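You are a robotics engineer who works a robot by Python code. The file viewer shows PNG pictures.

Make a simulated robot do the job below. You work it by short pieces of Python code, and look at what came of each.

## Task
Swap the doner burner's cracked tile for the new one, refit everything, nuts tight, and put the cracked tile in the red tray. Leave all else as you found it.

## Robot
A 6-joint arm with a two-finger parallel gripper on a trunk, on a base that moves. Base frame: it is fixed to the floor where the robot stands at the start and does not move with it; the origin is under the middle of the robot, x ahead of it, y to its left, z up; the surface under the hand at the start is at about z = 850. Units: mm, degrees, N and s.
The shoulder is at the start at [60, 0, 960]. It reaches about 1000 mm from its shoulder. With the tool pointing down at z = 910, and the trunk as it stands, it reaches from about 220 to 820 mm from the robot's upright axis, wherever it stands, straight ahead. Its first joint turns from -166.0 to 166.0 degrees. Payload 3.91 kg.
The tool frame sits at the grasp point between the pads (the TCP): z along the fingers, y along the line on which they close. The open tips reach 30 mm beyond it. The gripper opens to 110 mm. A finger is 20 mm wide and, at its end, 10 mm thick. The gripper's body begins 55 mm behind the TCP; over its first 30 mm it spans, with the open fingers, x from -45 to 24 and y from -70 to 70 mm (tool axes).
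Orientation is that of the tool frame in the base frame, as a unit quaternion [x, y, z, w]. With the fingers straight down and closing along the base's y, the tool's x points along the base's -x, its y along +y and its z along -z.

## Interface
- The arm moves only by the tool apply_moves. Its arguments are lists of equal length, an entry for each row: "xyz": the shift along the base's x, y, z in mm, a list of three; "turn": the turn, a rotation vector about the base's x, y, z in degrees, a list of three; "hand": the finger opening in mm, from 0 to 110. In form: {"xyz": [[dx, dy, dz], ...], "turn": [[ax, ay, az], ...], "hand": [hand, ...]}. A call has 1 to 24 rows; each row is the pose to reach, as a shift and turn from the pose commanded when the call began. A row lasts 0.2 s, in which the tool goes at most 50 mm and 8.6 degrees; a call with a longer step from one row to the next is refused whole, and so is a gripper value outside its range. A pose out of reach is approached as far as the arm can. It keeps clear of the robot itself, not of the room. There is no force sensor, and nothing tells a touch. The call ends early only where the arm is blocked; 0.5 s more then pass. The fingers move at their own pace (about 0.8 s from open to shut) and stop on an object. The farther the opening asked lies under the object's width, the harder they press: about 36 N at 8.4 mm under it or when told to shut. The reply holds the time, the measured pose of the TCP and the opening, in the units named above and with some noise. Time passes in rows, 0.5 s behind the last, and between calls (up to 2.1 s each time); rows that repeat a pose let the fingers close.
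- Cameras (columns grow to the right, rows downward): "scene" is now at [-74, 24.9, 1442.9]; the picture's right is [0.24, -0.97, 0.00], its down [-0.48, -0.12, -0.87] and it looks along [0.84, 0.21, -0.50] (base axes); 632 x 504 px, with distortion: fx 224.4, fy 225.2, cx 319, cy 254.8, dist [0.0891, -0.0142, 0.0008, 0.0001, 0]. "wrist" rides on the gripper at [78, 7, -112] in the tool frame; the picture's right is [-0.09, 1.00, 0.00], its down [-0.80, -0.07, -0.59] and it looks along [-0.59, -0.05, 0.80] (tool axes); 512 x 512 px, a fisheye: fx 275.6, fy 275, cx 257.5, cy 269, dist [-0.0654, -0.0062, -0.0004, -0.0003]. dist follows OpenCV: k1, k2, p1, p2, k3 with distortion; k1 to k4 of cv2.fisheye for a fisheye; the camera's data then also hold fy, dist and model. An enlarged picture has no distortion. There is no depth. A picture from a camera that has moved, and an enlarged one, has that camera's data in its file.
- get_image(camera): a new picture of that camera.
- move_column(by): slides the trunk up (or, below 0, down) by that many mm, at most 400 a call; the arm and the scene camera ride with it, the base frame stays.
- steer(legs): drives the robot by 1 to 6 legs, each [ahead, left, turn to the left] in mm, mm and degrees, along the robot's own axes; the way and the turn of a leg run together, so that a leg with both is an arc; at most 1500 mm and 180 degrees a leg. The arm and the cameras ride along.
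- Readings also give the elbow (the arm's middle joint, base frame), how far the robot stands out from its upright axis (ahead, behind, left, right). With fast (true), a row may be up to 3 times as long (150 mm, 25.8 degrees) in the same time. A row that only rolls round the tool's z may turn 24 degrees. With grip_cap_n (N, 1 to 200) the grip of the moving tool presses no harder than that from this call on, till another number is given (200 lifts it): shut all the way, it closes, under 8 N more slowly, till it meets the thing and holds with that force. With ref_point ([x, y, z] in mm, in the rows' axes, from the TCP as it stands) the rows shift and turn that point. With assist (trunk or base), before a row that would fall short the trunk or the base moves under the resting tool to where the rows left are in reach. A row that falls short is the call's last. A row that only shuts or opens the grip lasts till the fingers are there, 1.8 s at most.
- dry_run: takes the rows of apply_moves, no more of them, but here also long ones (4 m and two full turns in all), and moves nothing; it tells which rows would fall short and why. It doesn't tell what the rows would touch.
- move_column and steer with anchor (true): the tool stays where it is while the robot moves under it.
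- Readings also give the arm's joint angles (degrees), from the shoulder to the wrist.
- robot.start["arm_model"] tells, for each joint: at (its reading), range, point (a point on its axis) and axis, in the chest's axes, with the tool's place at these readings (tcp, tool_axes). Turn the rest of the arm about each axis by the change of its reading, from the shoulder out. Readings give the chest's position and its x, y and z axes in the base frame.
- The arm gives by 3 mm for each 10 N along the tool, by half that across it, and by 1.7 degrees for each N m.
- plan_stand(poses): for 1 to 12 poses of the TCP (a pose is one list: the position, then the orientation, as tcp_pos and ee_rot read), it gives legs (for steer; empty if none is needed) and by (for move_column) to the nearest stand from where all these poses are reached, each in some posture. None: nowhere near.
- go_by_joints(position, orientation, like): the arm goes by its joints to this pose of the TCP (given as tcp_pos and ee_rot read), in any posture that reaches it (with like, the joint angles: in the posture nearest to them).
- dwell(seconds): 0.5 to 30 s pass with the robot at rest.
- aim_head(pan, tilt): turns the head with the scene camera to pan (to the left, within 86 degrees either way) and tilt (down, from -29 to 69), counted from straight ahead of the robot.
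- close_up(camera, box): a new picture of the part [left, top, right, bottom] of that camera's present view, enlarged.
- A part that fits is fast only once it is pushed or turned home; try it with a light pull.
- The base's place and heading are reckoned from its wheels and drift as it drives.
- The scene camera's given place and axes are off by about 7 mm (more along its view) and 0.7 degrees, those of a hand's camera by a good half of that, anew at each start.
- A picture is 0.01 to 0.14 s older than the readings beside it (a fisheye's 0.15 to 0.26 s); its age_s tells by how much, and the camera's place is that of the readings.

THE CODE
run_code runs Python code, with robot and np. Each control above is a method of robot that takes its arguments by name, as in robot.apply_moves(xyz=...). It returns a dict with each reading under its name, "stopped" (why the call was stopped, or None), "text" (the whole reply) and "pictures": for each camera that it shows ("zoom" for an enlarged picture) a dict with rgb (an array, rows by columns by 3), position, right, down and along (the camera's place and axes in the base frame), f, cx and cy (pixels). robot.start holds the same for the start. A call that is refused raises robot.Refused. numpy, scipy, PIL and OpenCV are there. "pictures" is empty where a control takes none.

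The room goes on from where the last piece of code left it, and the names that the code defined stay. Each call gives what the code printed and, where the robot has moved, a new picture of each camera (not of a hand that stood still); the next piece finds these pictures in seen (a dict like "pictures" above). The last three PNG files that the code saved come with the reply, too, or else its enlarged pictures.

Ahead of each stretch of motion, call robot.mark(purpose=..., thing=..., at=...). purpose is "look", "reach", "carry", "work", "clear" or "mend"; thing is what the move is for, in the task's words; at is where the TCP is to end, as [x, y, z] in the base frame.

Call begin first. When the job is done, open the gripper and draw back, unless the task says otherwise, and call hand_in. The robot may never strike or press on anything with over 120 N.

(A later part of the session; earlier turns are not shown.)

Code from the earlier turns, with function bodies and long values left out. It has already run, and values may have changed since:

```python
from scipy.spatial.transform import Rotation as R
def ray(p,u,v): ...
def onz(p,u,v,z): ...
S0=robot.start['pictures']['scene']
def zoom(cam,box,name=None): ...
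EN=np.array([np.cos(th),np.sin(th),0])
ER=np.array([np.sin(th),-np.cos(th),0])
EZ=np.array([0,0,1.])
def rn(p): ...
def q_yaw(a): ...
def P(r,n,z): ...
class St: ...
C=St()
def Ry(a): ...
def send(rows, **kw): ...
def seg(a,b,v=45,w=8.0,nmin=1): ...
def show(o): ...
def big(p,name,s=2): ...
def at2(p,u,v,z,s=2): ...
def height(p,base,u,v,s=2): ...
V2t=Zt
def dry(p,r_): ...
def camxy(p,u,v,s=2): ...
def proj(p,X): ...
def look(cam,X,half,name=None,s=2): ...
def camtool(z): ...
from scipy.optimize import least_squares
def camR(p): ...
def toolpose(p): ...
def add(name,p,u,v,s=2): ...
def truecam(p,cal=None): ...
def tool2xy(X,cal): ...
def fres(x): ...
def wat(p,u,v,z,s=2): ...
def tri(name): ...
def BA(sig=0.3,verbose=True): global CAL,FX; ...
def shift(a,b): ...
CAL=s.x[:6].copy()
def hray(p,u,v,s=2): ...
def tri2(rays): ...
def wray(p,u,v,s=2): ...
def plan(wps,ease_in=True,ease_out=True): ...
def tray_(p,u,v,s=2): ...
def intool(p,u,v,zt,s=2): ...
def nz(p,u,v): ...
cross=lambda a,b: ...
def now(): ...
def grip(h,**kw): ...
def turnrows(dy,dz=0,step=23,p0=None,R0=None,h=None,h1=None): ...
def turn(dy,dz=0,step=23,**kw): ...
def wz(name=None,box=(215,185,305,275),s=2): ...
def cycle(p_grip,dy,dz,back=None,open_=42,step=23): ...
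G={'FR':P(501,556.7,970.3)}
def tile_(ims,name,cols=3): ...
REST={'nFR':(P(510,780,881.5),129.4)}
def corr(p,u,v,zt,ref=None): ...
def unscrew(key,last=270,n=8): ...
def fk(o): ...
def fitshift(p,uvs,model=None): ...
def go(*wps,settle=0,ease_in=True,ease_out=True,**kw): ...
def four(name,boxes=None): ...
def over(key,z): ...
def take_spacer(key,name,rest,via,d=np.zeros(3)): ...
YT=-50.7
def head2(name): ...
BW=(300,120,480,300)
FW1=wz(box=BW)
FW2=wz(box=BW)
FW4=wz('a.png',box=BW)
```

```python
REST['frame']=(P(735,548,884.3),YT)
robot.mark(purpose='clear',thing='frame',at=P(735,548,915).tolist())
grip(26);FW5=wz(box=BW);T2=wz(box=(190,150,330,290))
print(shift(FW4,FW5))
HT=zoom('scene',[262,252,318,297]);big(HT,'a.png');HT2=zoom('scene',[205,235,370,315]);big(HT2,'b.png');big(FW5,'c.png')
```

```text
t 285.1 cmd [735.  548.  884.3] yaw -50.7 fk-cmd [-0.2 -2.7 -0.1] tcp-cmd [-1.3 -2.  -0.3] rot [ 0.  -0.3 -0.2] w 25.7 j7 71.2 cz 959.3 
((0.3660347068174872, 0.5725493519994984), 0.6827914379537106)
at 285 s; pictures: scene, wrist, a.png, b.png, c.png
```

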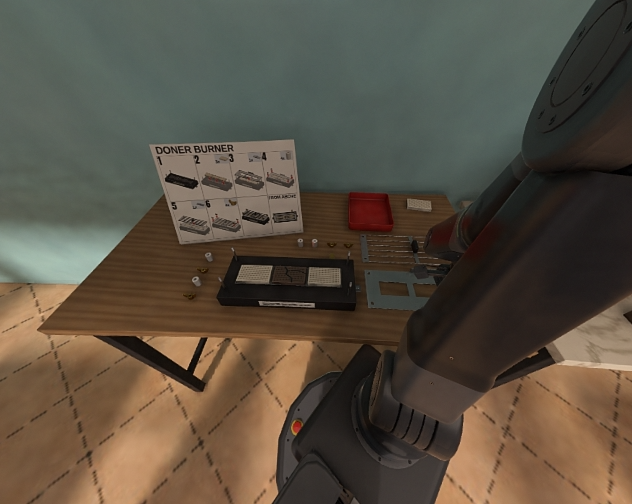

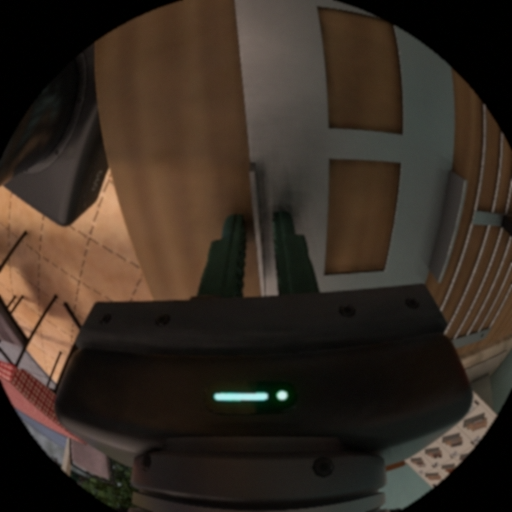

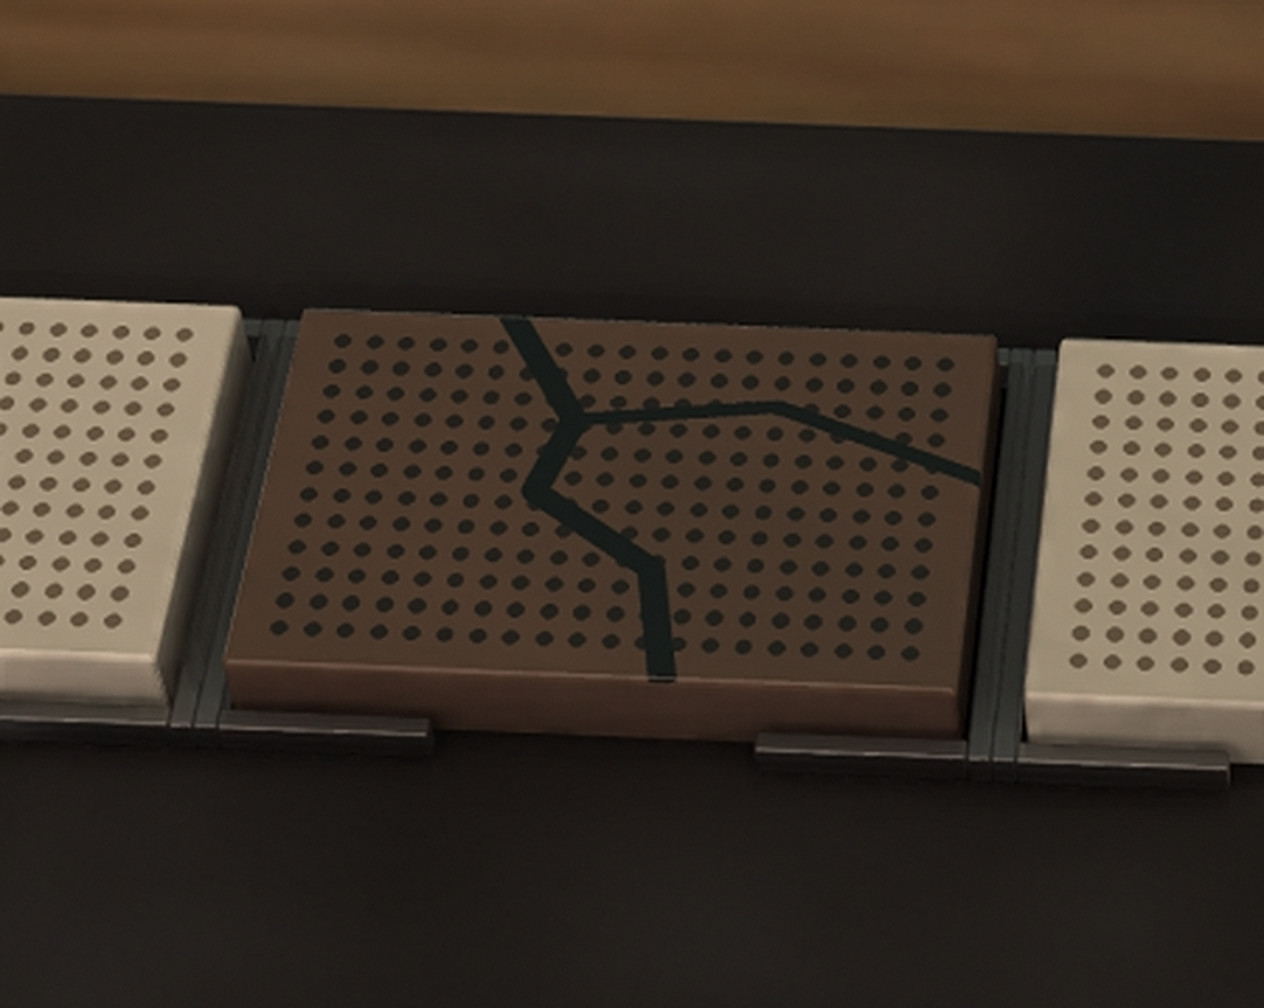

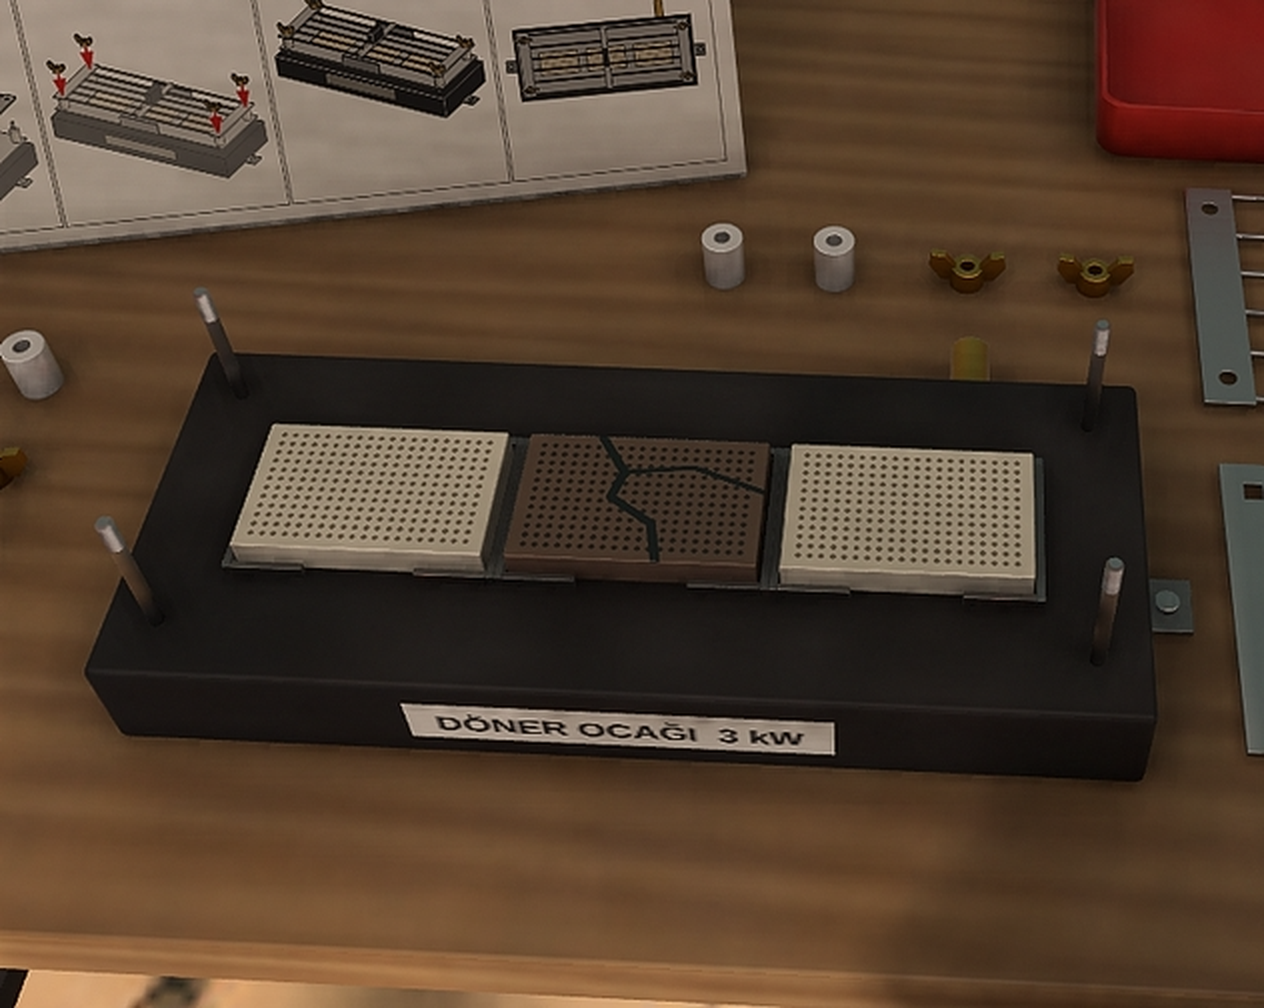

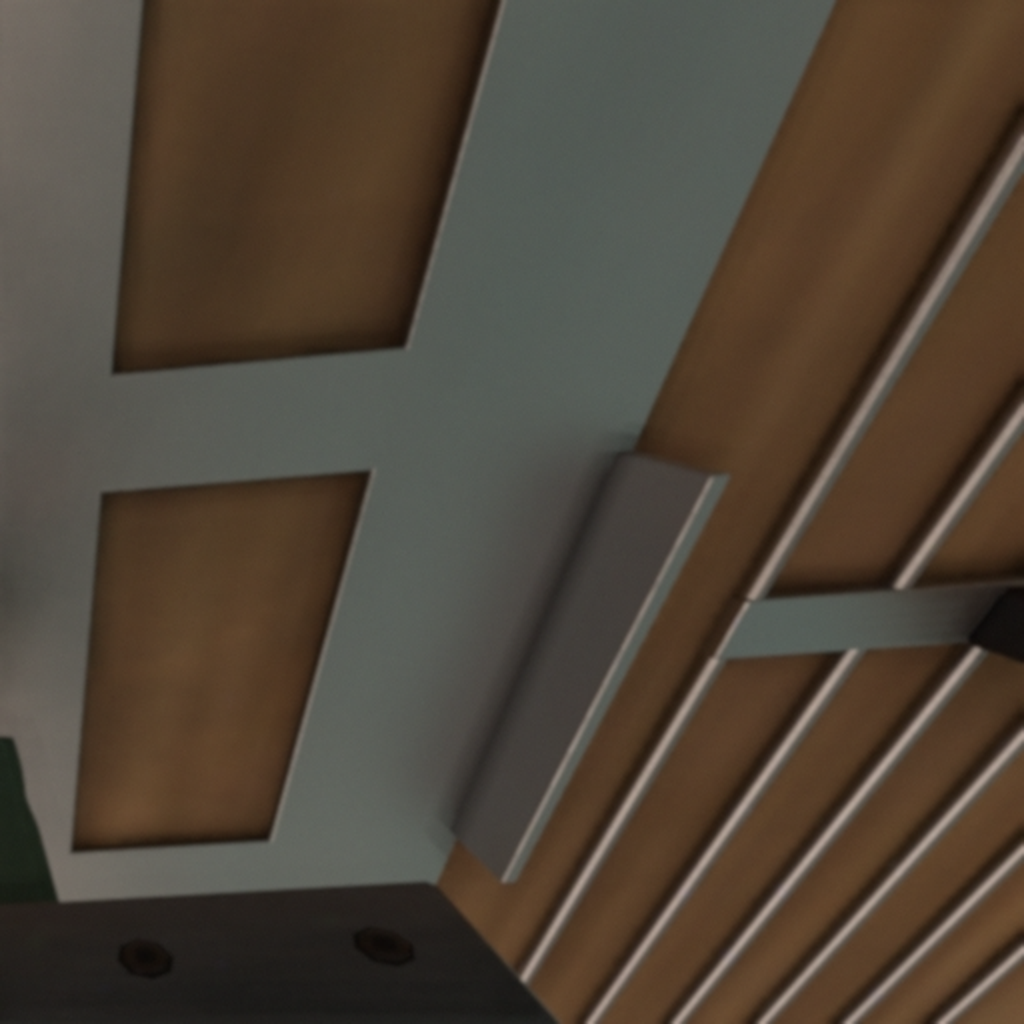

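```python
cs=[at2(HT,*uv,907.5) for uv in [(302,309),(996,337),(955,689),(226,658)]];print([rn(c) for c in cs],rn(np.mean(cs,0)))
ss=[at2(HT2,*uv,953) for uv in [(200,291),(1103,325),(1114,564),(104,523)]];print([rn(c) for c in ss],rn(np.mean(ss,0)))
print('thick',height(HT,at2(HT,600,733,894),600,674))
G['tile']=P(335.5,609.3,927)
robot.mark(purpose='reach',thing='cracked tile',at=G['tile'].tolist())
go(dict(p=P(735,548,915),v=28),dict(p=P(700,565,1000),h=45),dict(p=P(520,605,1012),h=70),dict(p=P(365,609,1000),h=80),dict(p=P(335.5,609.3,975),v=35),dict(p=over('tile',928),v=16),settle=1)
BT=(170,130,350,310)
TL0=wz('a.png',box=BT)
```

```text
[array([292.1, 636.5, 907.5]), array([381.8, 635.9, 907.5]), array([381.4, 581.2, 907.5]), array([292.4, 581.8, 907.5])] [336.9 608.8 907.5]
[array([172.3, 661.8, 953. ]), array([501.7, 659.6, 953. ]), array([500.6, 555.4, 953. ]), array([172.7, 556.8, 953. ])] [336.8 608.4 953. ]
thick 906.1615118595033
t 289.8 cmd [335.5 609.3 928. ] yaw -50.7 fk-cmd [ 0.8 -3.1  0.3] tcp-cmd [-2.5 -0.1 -1.4] rot [-0.3 -0.  -0.4] w 79.7 j7 141.7 cz 961.1
at 290 s; pictures: scene, wrist, a.png
```

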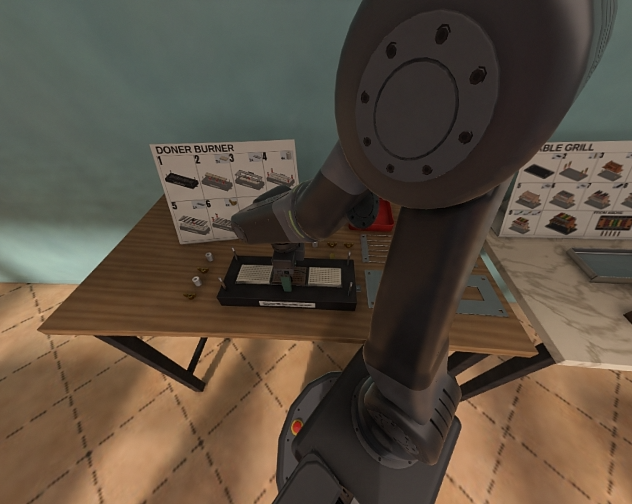

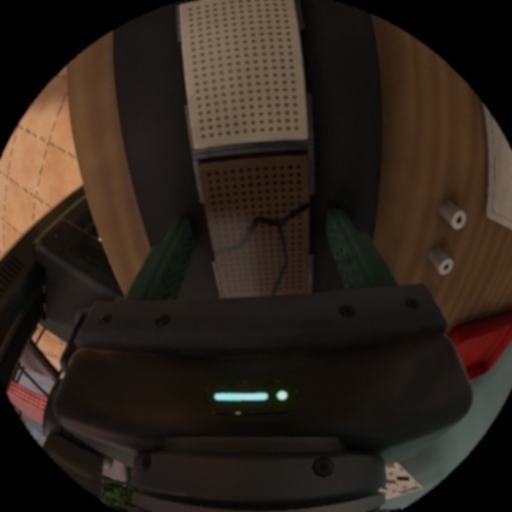

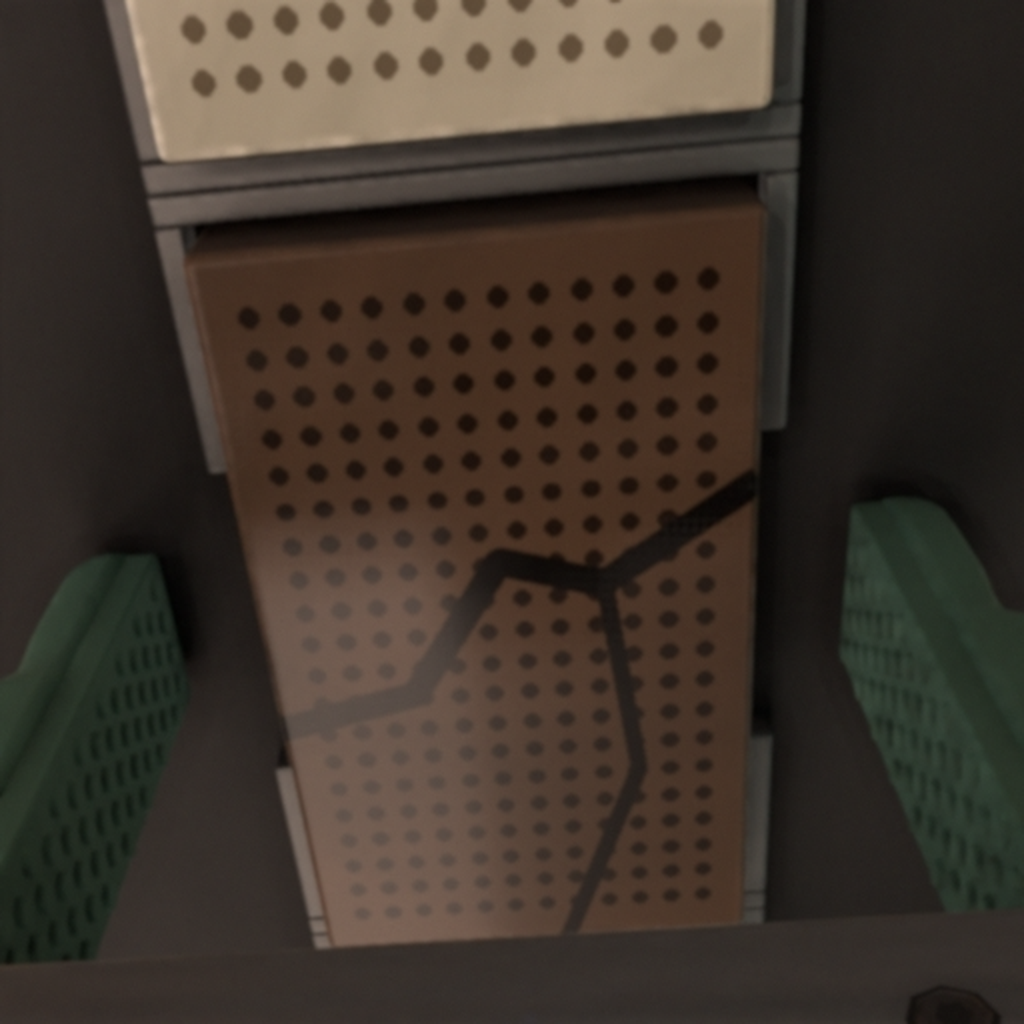

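```python
def dots(p,uvs,zt):
    X=np.array([intool(p,*uv,zt) for uv in uvs]);c=X.mean(0)
    ax=(X[0]+X[1]-X[2]-X[3])/2;ay=(X[1]+X[2]-X[0]-X[3])/2
    print('centre',c.round(2),'len',np.linalg.norm(ax).round(2),np.linalg.norm(ay).round(2),'ang',np.degrees(np.arctan2(ax[1],ax[0])).round(2),np.degrees(np.arctan2(-ay[0],ay[1])).round(2));return X
DT=dots(TL0,[(248,318),(708,278),(703,893),(362,913)],20.7)
robot.mark(purpose='carry',thing='cracked tile',at=P(605,965,886).tolist())
send([(G['tile'],C.R,66),(G['tile'],C.R,40)],grip_cap_n=18);now()
TL1=wz('a.png',box=BT)
go(dict(p=G['tile']+EZ*14,v=7),settle=1)
TL2=wz('b.png',box=BT)
for uv in [(120,675),(660,708),(130,290),(590,318)]: print('tray',rn(at2(V2t,*uv,850)))
ct=[at2(V2t,*uv,862) for uv in [(850,299),(1134,336),(1147,435),(852,397)]];print([rn(c) for c in ct],rn(np.mean(ct,0)))
e=ct[1]+ct[2]-ct[0]-ct[3];print(np.degrees(np.arctan2(e@EN,e@ER)))
```

```text
centre [-0.61  0.09 20.7 ] len 77.83 45.03 ang -0.22 -0.01
t 291.3 cmd [335.5 609.3 927. ] yaw -50.7 fk-cmd [ 0.6 -2.5  0.4] tcp-cmd [-1.2 -1.   0. ] rot [-0.4  0.  -0.4] w 55.5 j7 141.5 cz 961.1 
t 292.6 cmd [335.5 609.3 941. ] yaw -50.7 fk-cmd [ 0.5 -3.2  0.3] tcp-cmd [-0.8 -0.2  0.3] rot [-0.4  0.  -0.4] w 55.5 j7 141.6 cz 961.1 
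tray [519.7 872.8 850. ]
tray [676.4 865.2 850. ]
tray [ 531.6 1070.7  850. ]
tray [ 685.8 1061.1  850. ]
[array([ 768.5, 1058.1,  862. ]), array([ 856.9, 1041. ,  862. ]), array([846.2, 987.3, 862. ]), array([ 757.6, 1003.3,  862. ])] [ 807.3 1022.4  862. ]
-10.608531101844509
at 293 s; pictures: scene, wrist, a.png, b.png
```

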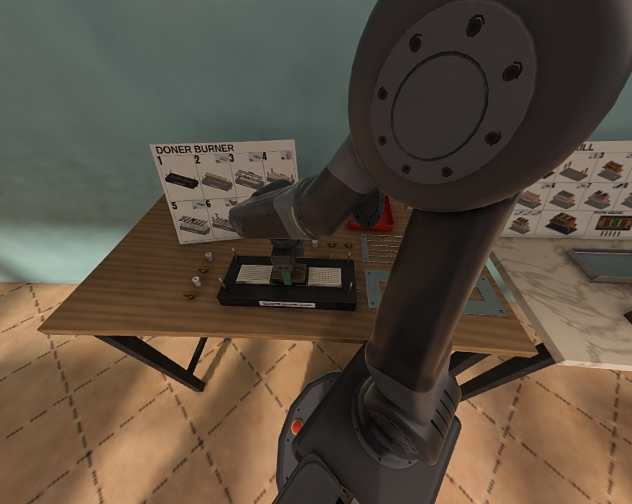

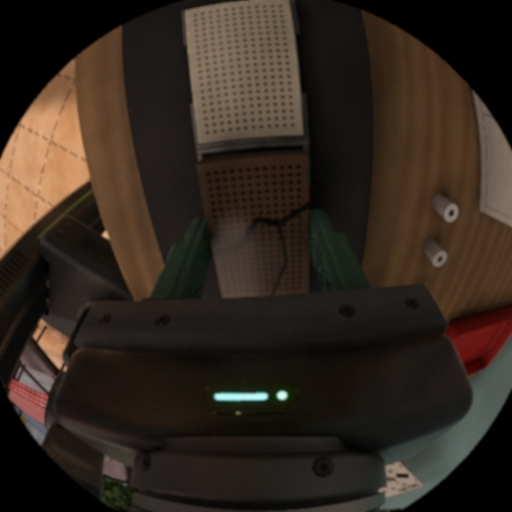

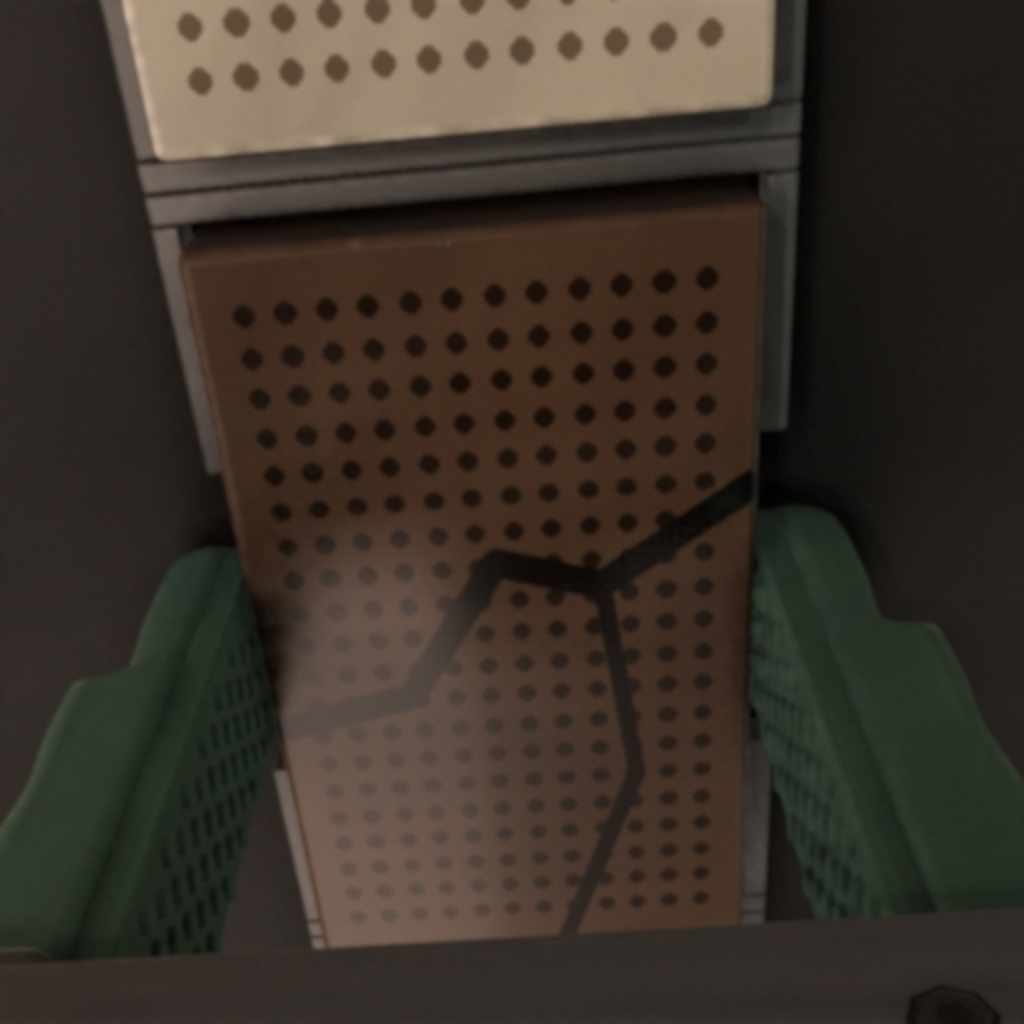

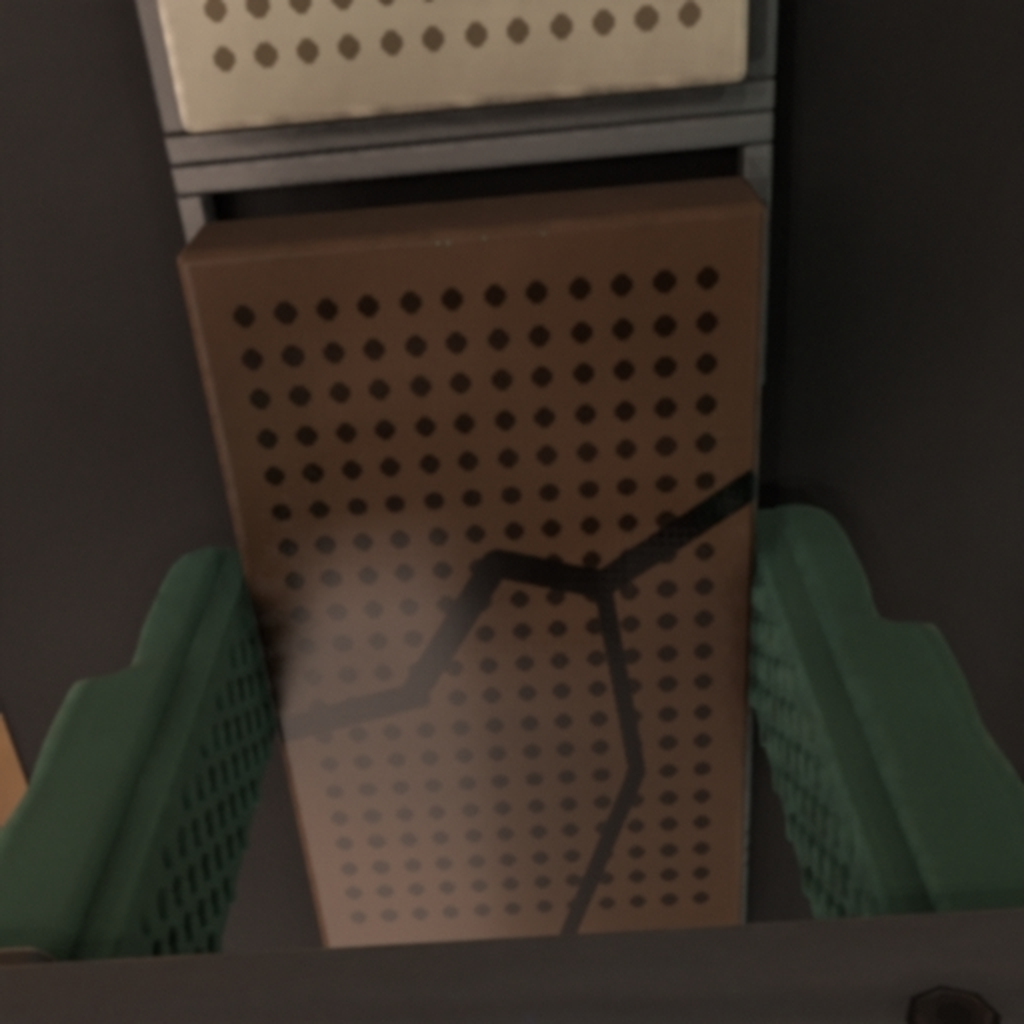

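```python
for uv in [(20,226),(640,241),(1250,257)]: print('table back',rn(at2(V2t,*uv,850)))
Zw=zoom('scene',[0,255,90,327],'a.png')
print(rn(onz(S0,0,456,0)),rn(onz(S0,160,393,0)))
Zv=zoom('scene',[130,160,220,232],'b.png')
```

```text
table back [ 494.9 1108.1  850. ]
table back [ 710.2 1108.2  850. ]
table back [ 919.1 1107.6  850. ]
[-1197.3  1144.8     0. ] [-570.2 1131.4    0. ]
at 293 s; pictures: a.png, b.png
```

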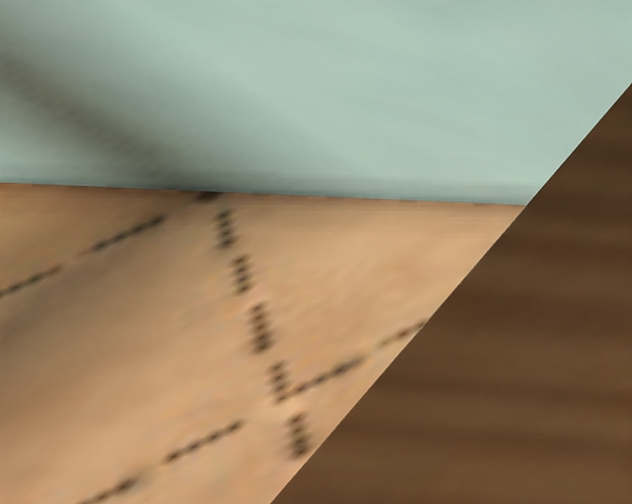

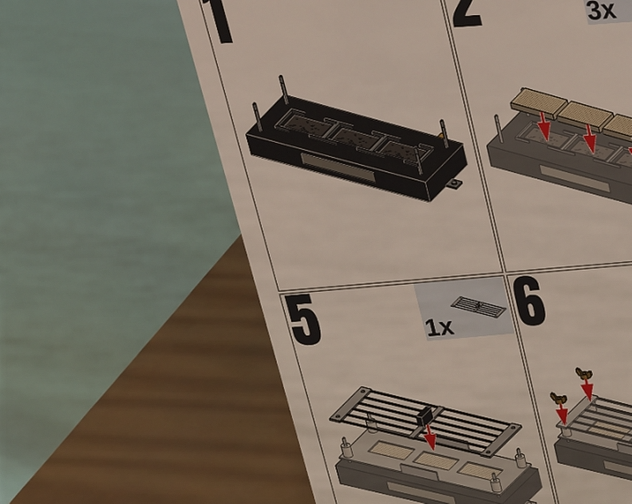

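```python
print('wall',rn(onz(Zw,10,184,0)),rn(onz(Zw,520,205,0)))
go(dict(p=P(338,612,975),v=30),dict(p=P(365,660,1003)),dict(p=P(560,900,990),R=Ry(-53)),dict(p=P(603,958,955),R=Ry(-53.7)),dict(p=P(603,958,905),v=28),dict(p=P(603,958,887),v=8),settle=1)
TL3=wz('a.png',box=(110,70,410,370));Hy=zoom('scene',[340,175,440,255]);big(Hy,'b.png')
```

```text
wall [-1849.9  1145.3     0. ] [-1311.6  1143.9     0. ]
t 297.1 cmd [603. 958. 887.] yaw -53.7 fk-cmd [ 0.1 -4.1  2.9] tcp-cmd [-0.4 -0.3  1.2] rot [-0.2  0.1 -0.3] w 55.5 j7 97.9 cz 960.3
at 297 s; pictures: scene, wrist, a.png, b.png
```

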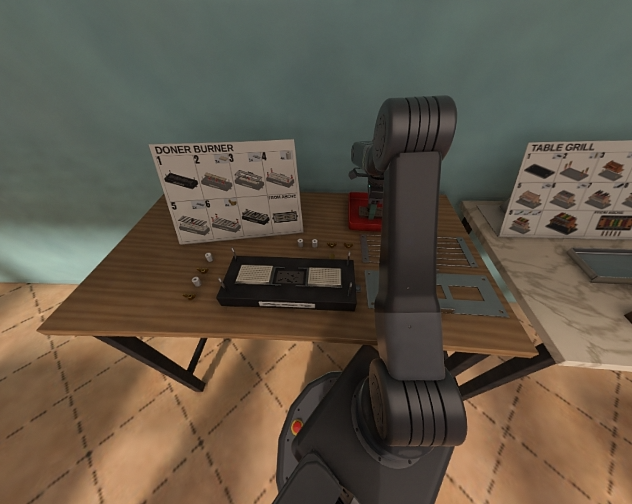

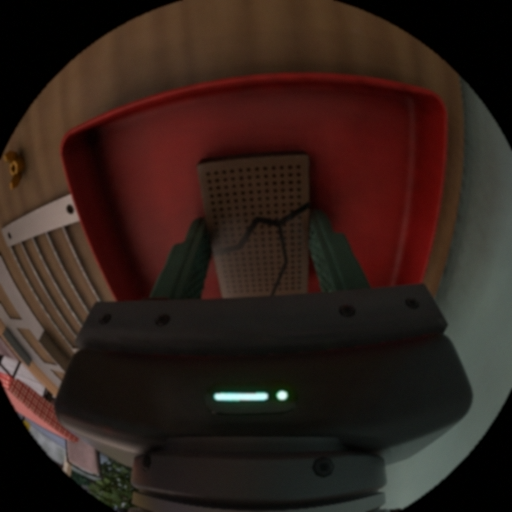

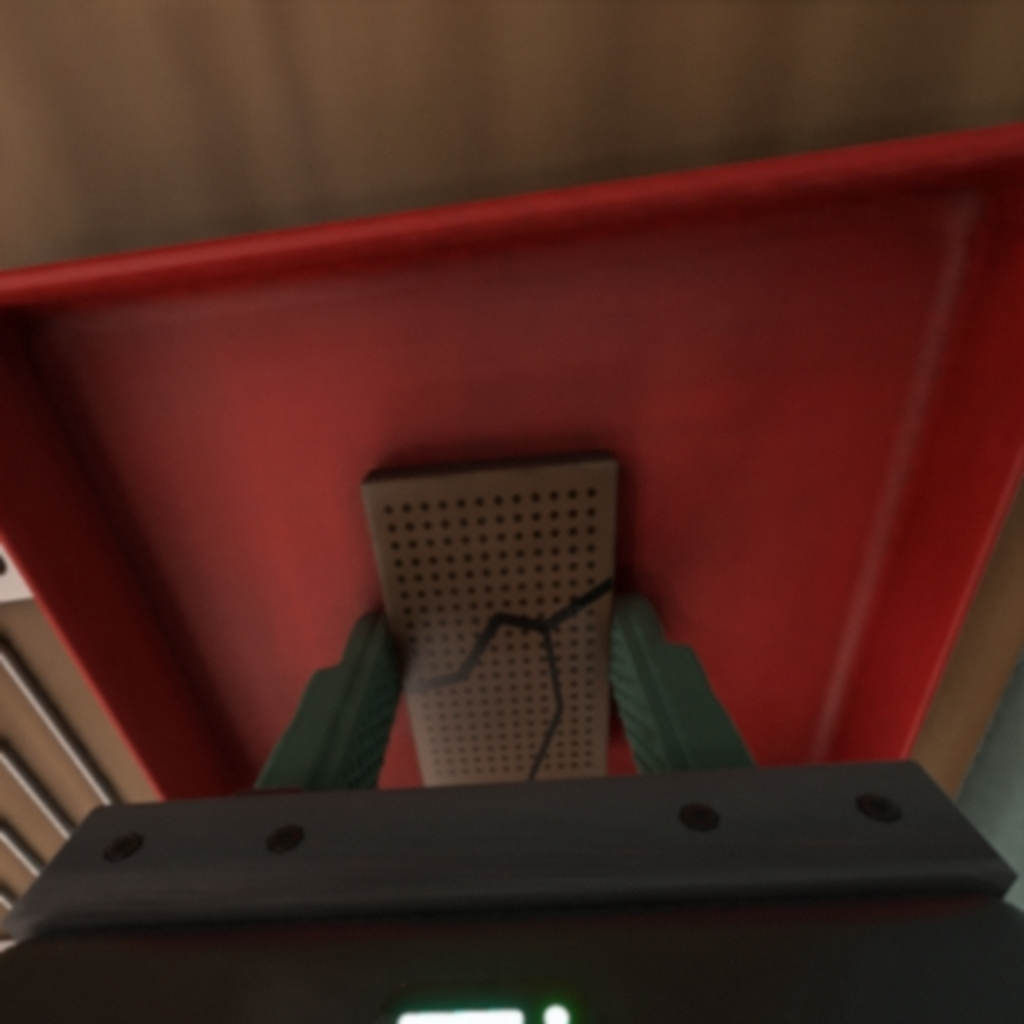

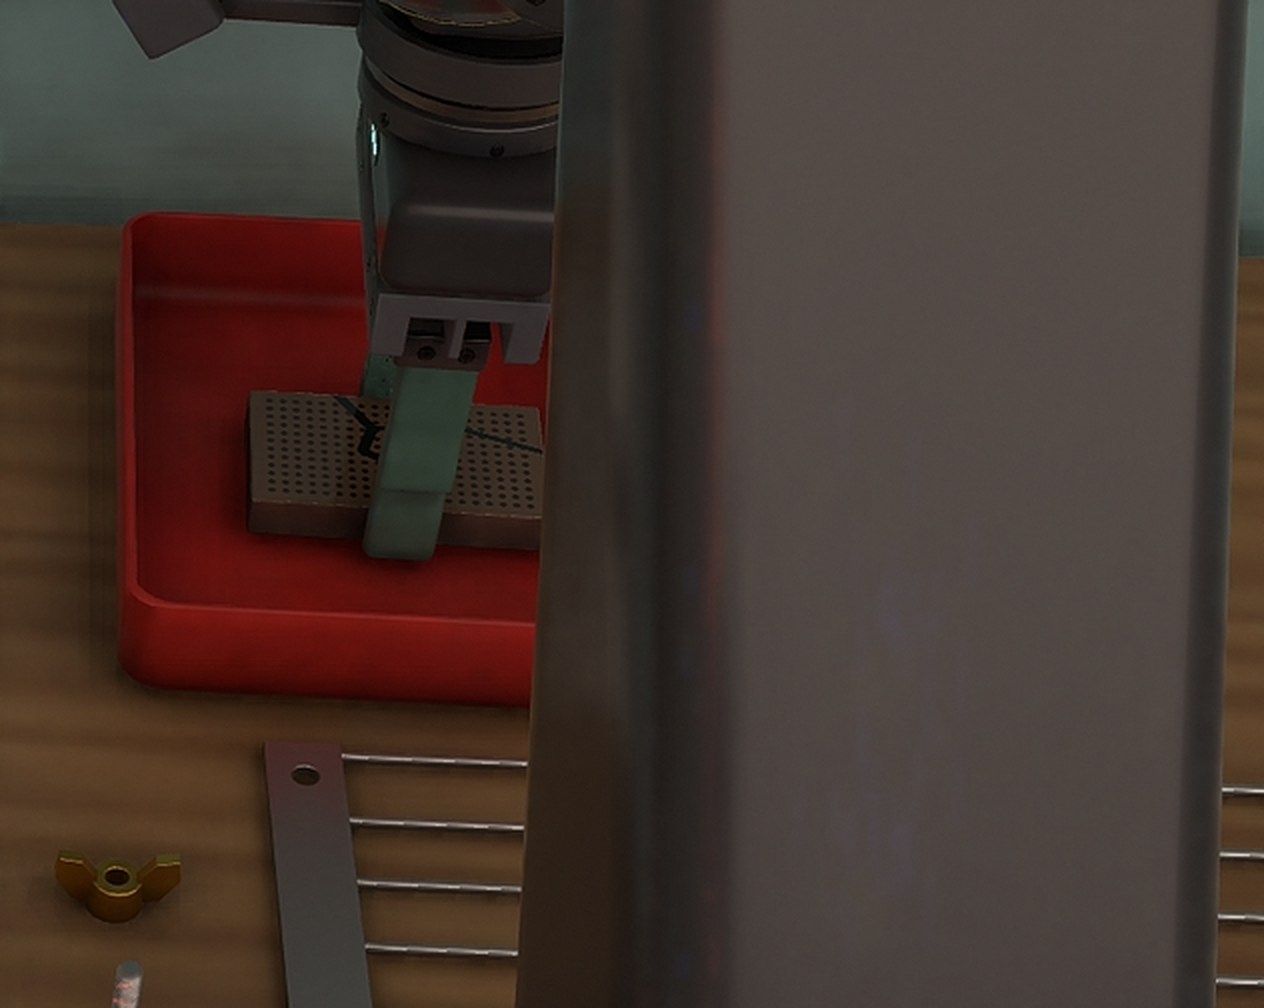

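```python
send([(P(603,958,885.3),C.R,C.h)]*2);now()
robot.mark(purpose='clear',thing='cracked tile',at=P(603,958,935).tolist())
grip(78)
YN=YT-10.4
robot.mark(purpose='reach',thing='new tile',at=P(807,1024,883).tolist())
go(dict(p=P(603,958,930),v=28),dict(p=P(660,975,958),R=Ry(-56)),dict(p=P(785,1012,950),R=Ry(YN),h=80),dict(p=P(806,1022,915),v=25),settle=1)
TN0=wz('a.png',box=BT);print(C.last['text'])
```

```text
t 297.6 cmd [603.  958.  885.3] yaw -53.7 fk-cmd [ 0.1 -4.   2.4] tcp-cmd [-0.7 -0.9 -0.3] rot [-0.1  0.2 -0.3] w 55.5 j7 97.9 cz 960.3 
t 298.4 cmd [603.  958.  885.3] yaw -53.7 fk-cmd [ 0.1 -4.7  1.8] tcp-cmd [-0.8 -1.5 -2.1] rot [-0.2  0.2 -0.3] w 78.6 j7 97.9 cz 960.3 
t 301.4 cmd [ 806. 1022.  915.] yaw -61.1 fk-cmd [-0.8 -4.6  3.9] tcp-cmd [-1.9  0.4  1. ] rot [ 0.1  0.2 -0.3] w 80.3 j7 88.5 cz 960.4 
time: 301.4
tcp_pos: [1300.4, 27.6, 916.0]
ee_rot: [0.511, 0.86, 0.0, -0.002]
width: 80.3
joint angles: [-27.1, 65.0, 0.0, 27.2, 0.2, 87.8, 88.5]
elbow: [950.3, -80.2, 1186.9]
joints allow a turn about the tool's z of: [80.0, -260.0]
trunk travel left (down, up): [-375.0, 165.0]
robot x, y, heading: [563.1, -251.0, 0.1]
stands out: [799.0, 280.0, 380.0, 280.0]
chest position: [563.8, -248.5, 960.4]
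chest axes: [[1.0, -0.0003, -0.0019], [0.0003, 1.0, -0.0012], [0.0019, 0.0012, 1.0]]
head pan, tilt: [42.0, 48.0]
at 301 s; pictures: scene, wrist, a.png
```

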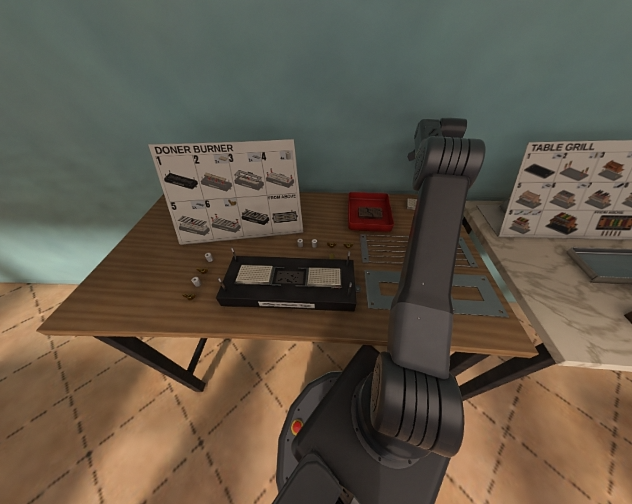

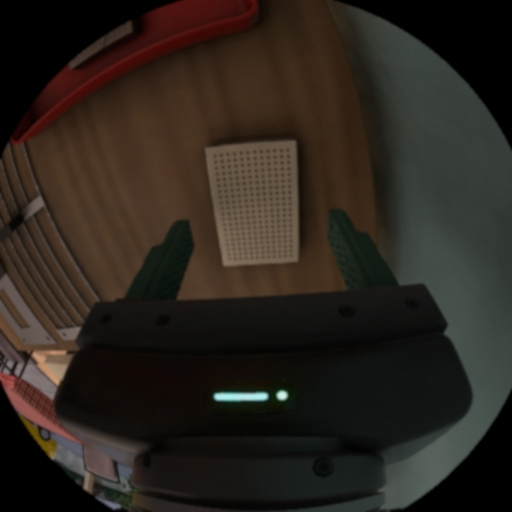

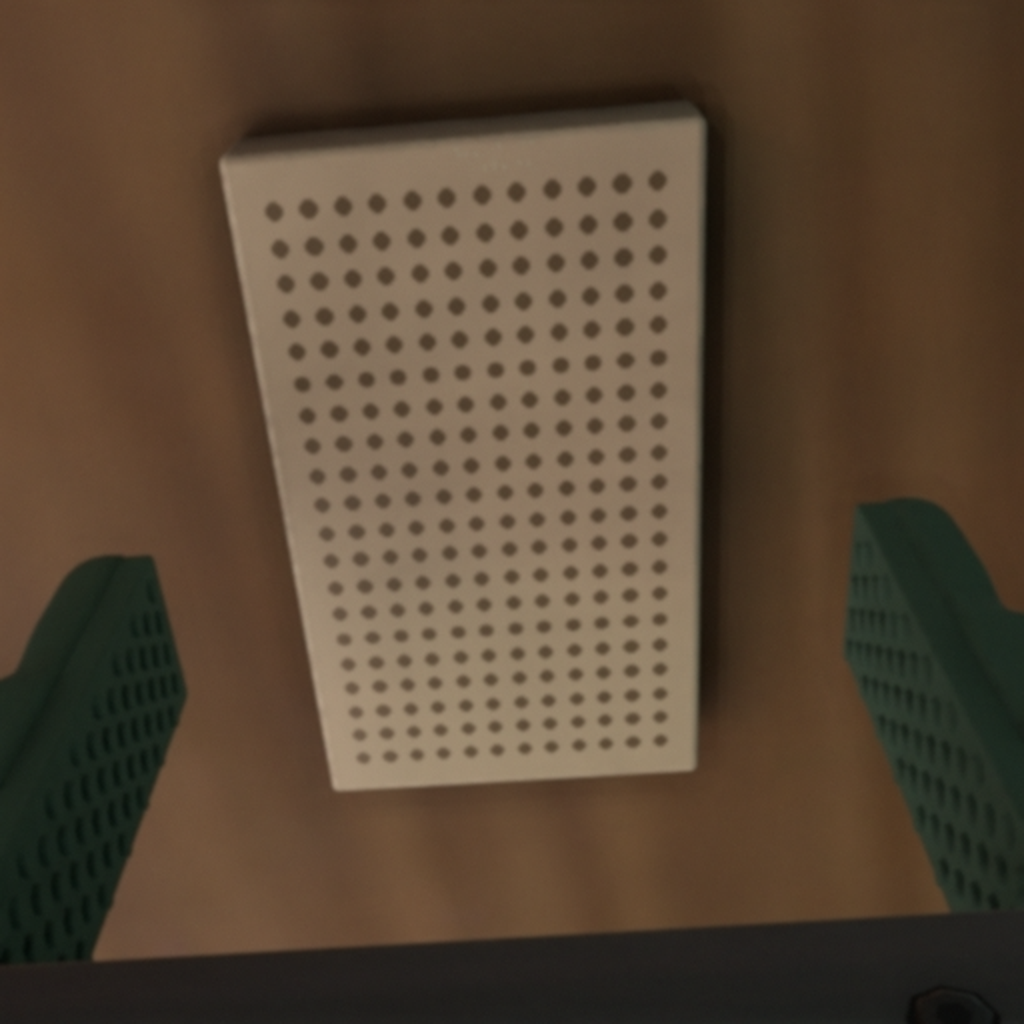

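```python
TM=dots(TL1,[(244,316),(707,277),(701,898),(358,917)],19.7)
def fitpose(p,uvs,model,full=False):
    def f(x):
        Q=R.from_rotvec(np.r_[x[4:6] if full else [0,0],x[3]],degrees=True)
        return np.ravel([(tool2xy(Q.apply(X)+x[:3],CAL)-camxy(p,*uv))*p['f']*2 for X,uv in zip(model,uvs)])
    s_=least_squares(f,np.zeros(6 if full else 4));d=p['cmd'][1].apply(s_.x[:3]);print('tool',s_.x.round(2),'world',rn(d),'dyaw',round(-s_.x[3],2),'res',s_.fun.round(1));return d,-s_.x[3]
d,dy=fitpose(TN0,[(273,211),(657,180),(661,741),(363,758)],TM)
tg=C.p+d;print(rn(tg));tg[2]=max(tg[2],880.5)+0.5
YN+=dy
go(dict(p=tg+EZ*12,R=Ry(YN),v=18),dict(p=tg,v=10,h=72),settle=1)
TN1=wz('a.png',box=BT)
```

```text
centre [-0.33 -0.2  19.7 ] len 78.15 45.01 ang -0.06 0.18
tool [ 1.93 -1.68 34.28  0.29] world [ -2.2  -1.3 -34.3] dyaw -0.29 res [ 0.2  0.3  0.  -0.4 -0.2  0.1 -0.  -0. ]
[ 803.8 1020.7  880.7]
t 302.9 cmd [ 803.8 1020.7  881.2] yaw -61.4 fk-cmd [-0.9 -3.5  2.1] tcp-cmd [-0.5 -0.   0.3] rot [-0.1  0.3 -0. ] w 72.4 j7 88.6 cz 960.4
at 303 s; pictures: scene, wrist, a.png
```

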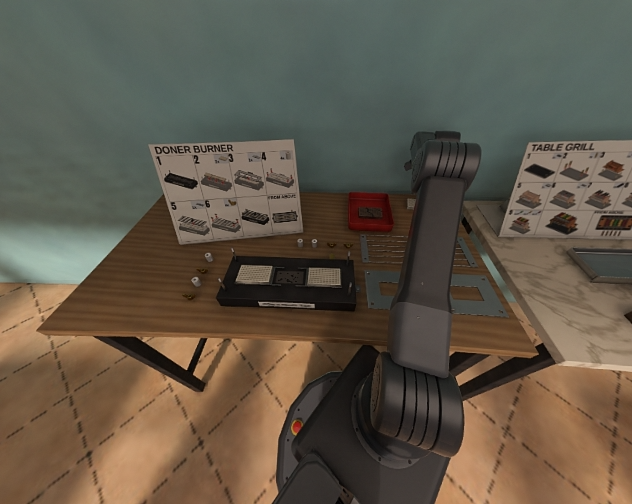

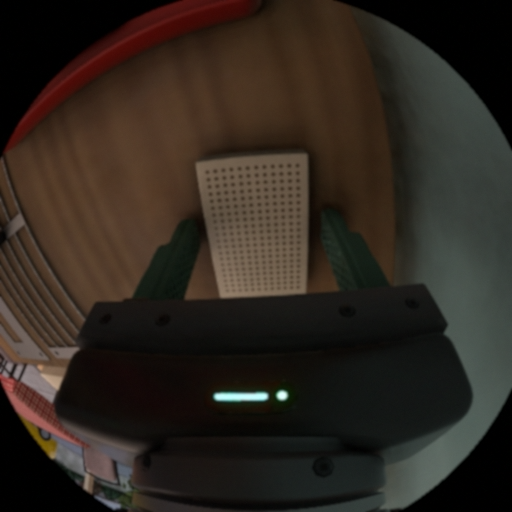

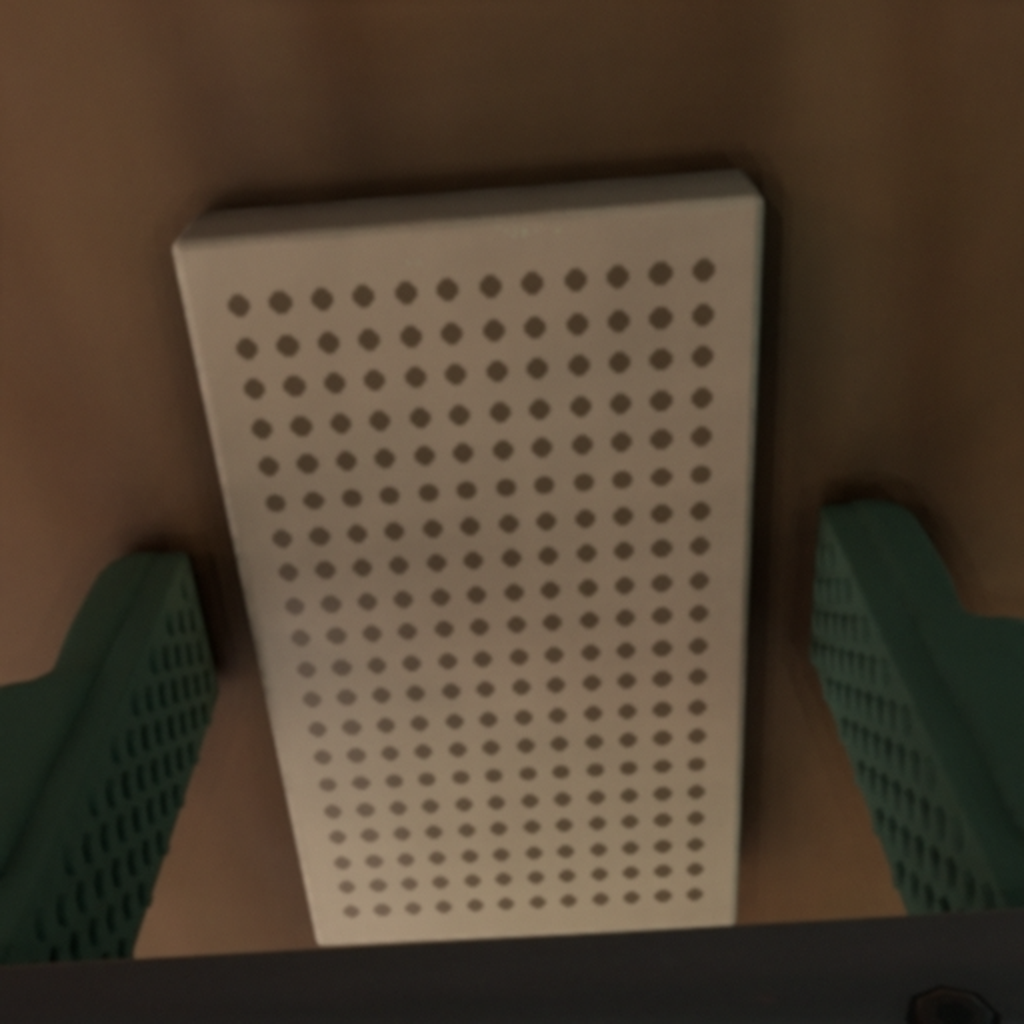

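```python
robot.mark(purpose='carry',thing='new tile',at=G['tile'].tolist())
grip(40);TN2=wz('a.png',box=BT)
p0=C.p.copy()
go(dict(p=p0+EZ*25-EN*2,v=18),dict(p=P(765,975,960),R=Ry(-59)),dict(p=P(560,790,1005),R=Ry(-55)),dict(p=P(365,635,1000),R=Ry(YT)),dict(p=P(336.2,609.3,975),v=30),dict(p=P(336.2,609.3,941),v=15),settle=1)
TN3=wz('b.png',box=BT)
```

```text
t 304.3 cmd [ 803.8 1020.7  881.2] yaw -61.4 fk-cmd [-0.9 -3.6  2.1] tcp-cmd [-0.6  0.   0.8] rot [-0.   0.4  0.1] w 55.1 j7 88.6 cz 960.4 
t 309.6 cmd [336.2 609.3 941. ] yaw -50.7 fk-cmd [ 1.3 -3.2  1.4] tcp-cmd [-0.4 -1.4  1.5] rot [-0.3 -0.  -0.3] w 55.1 j7 141.6 cz 960.6
at 310 s; pictures: scene, wrist, a.png, b.png
```

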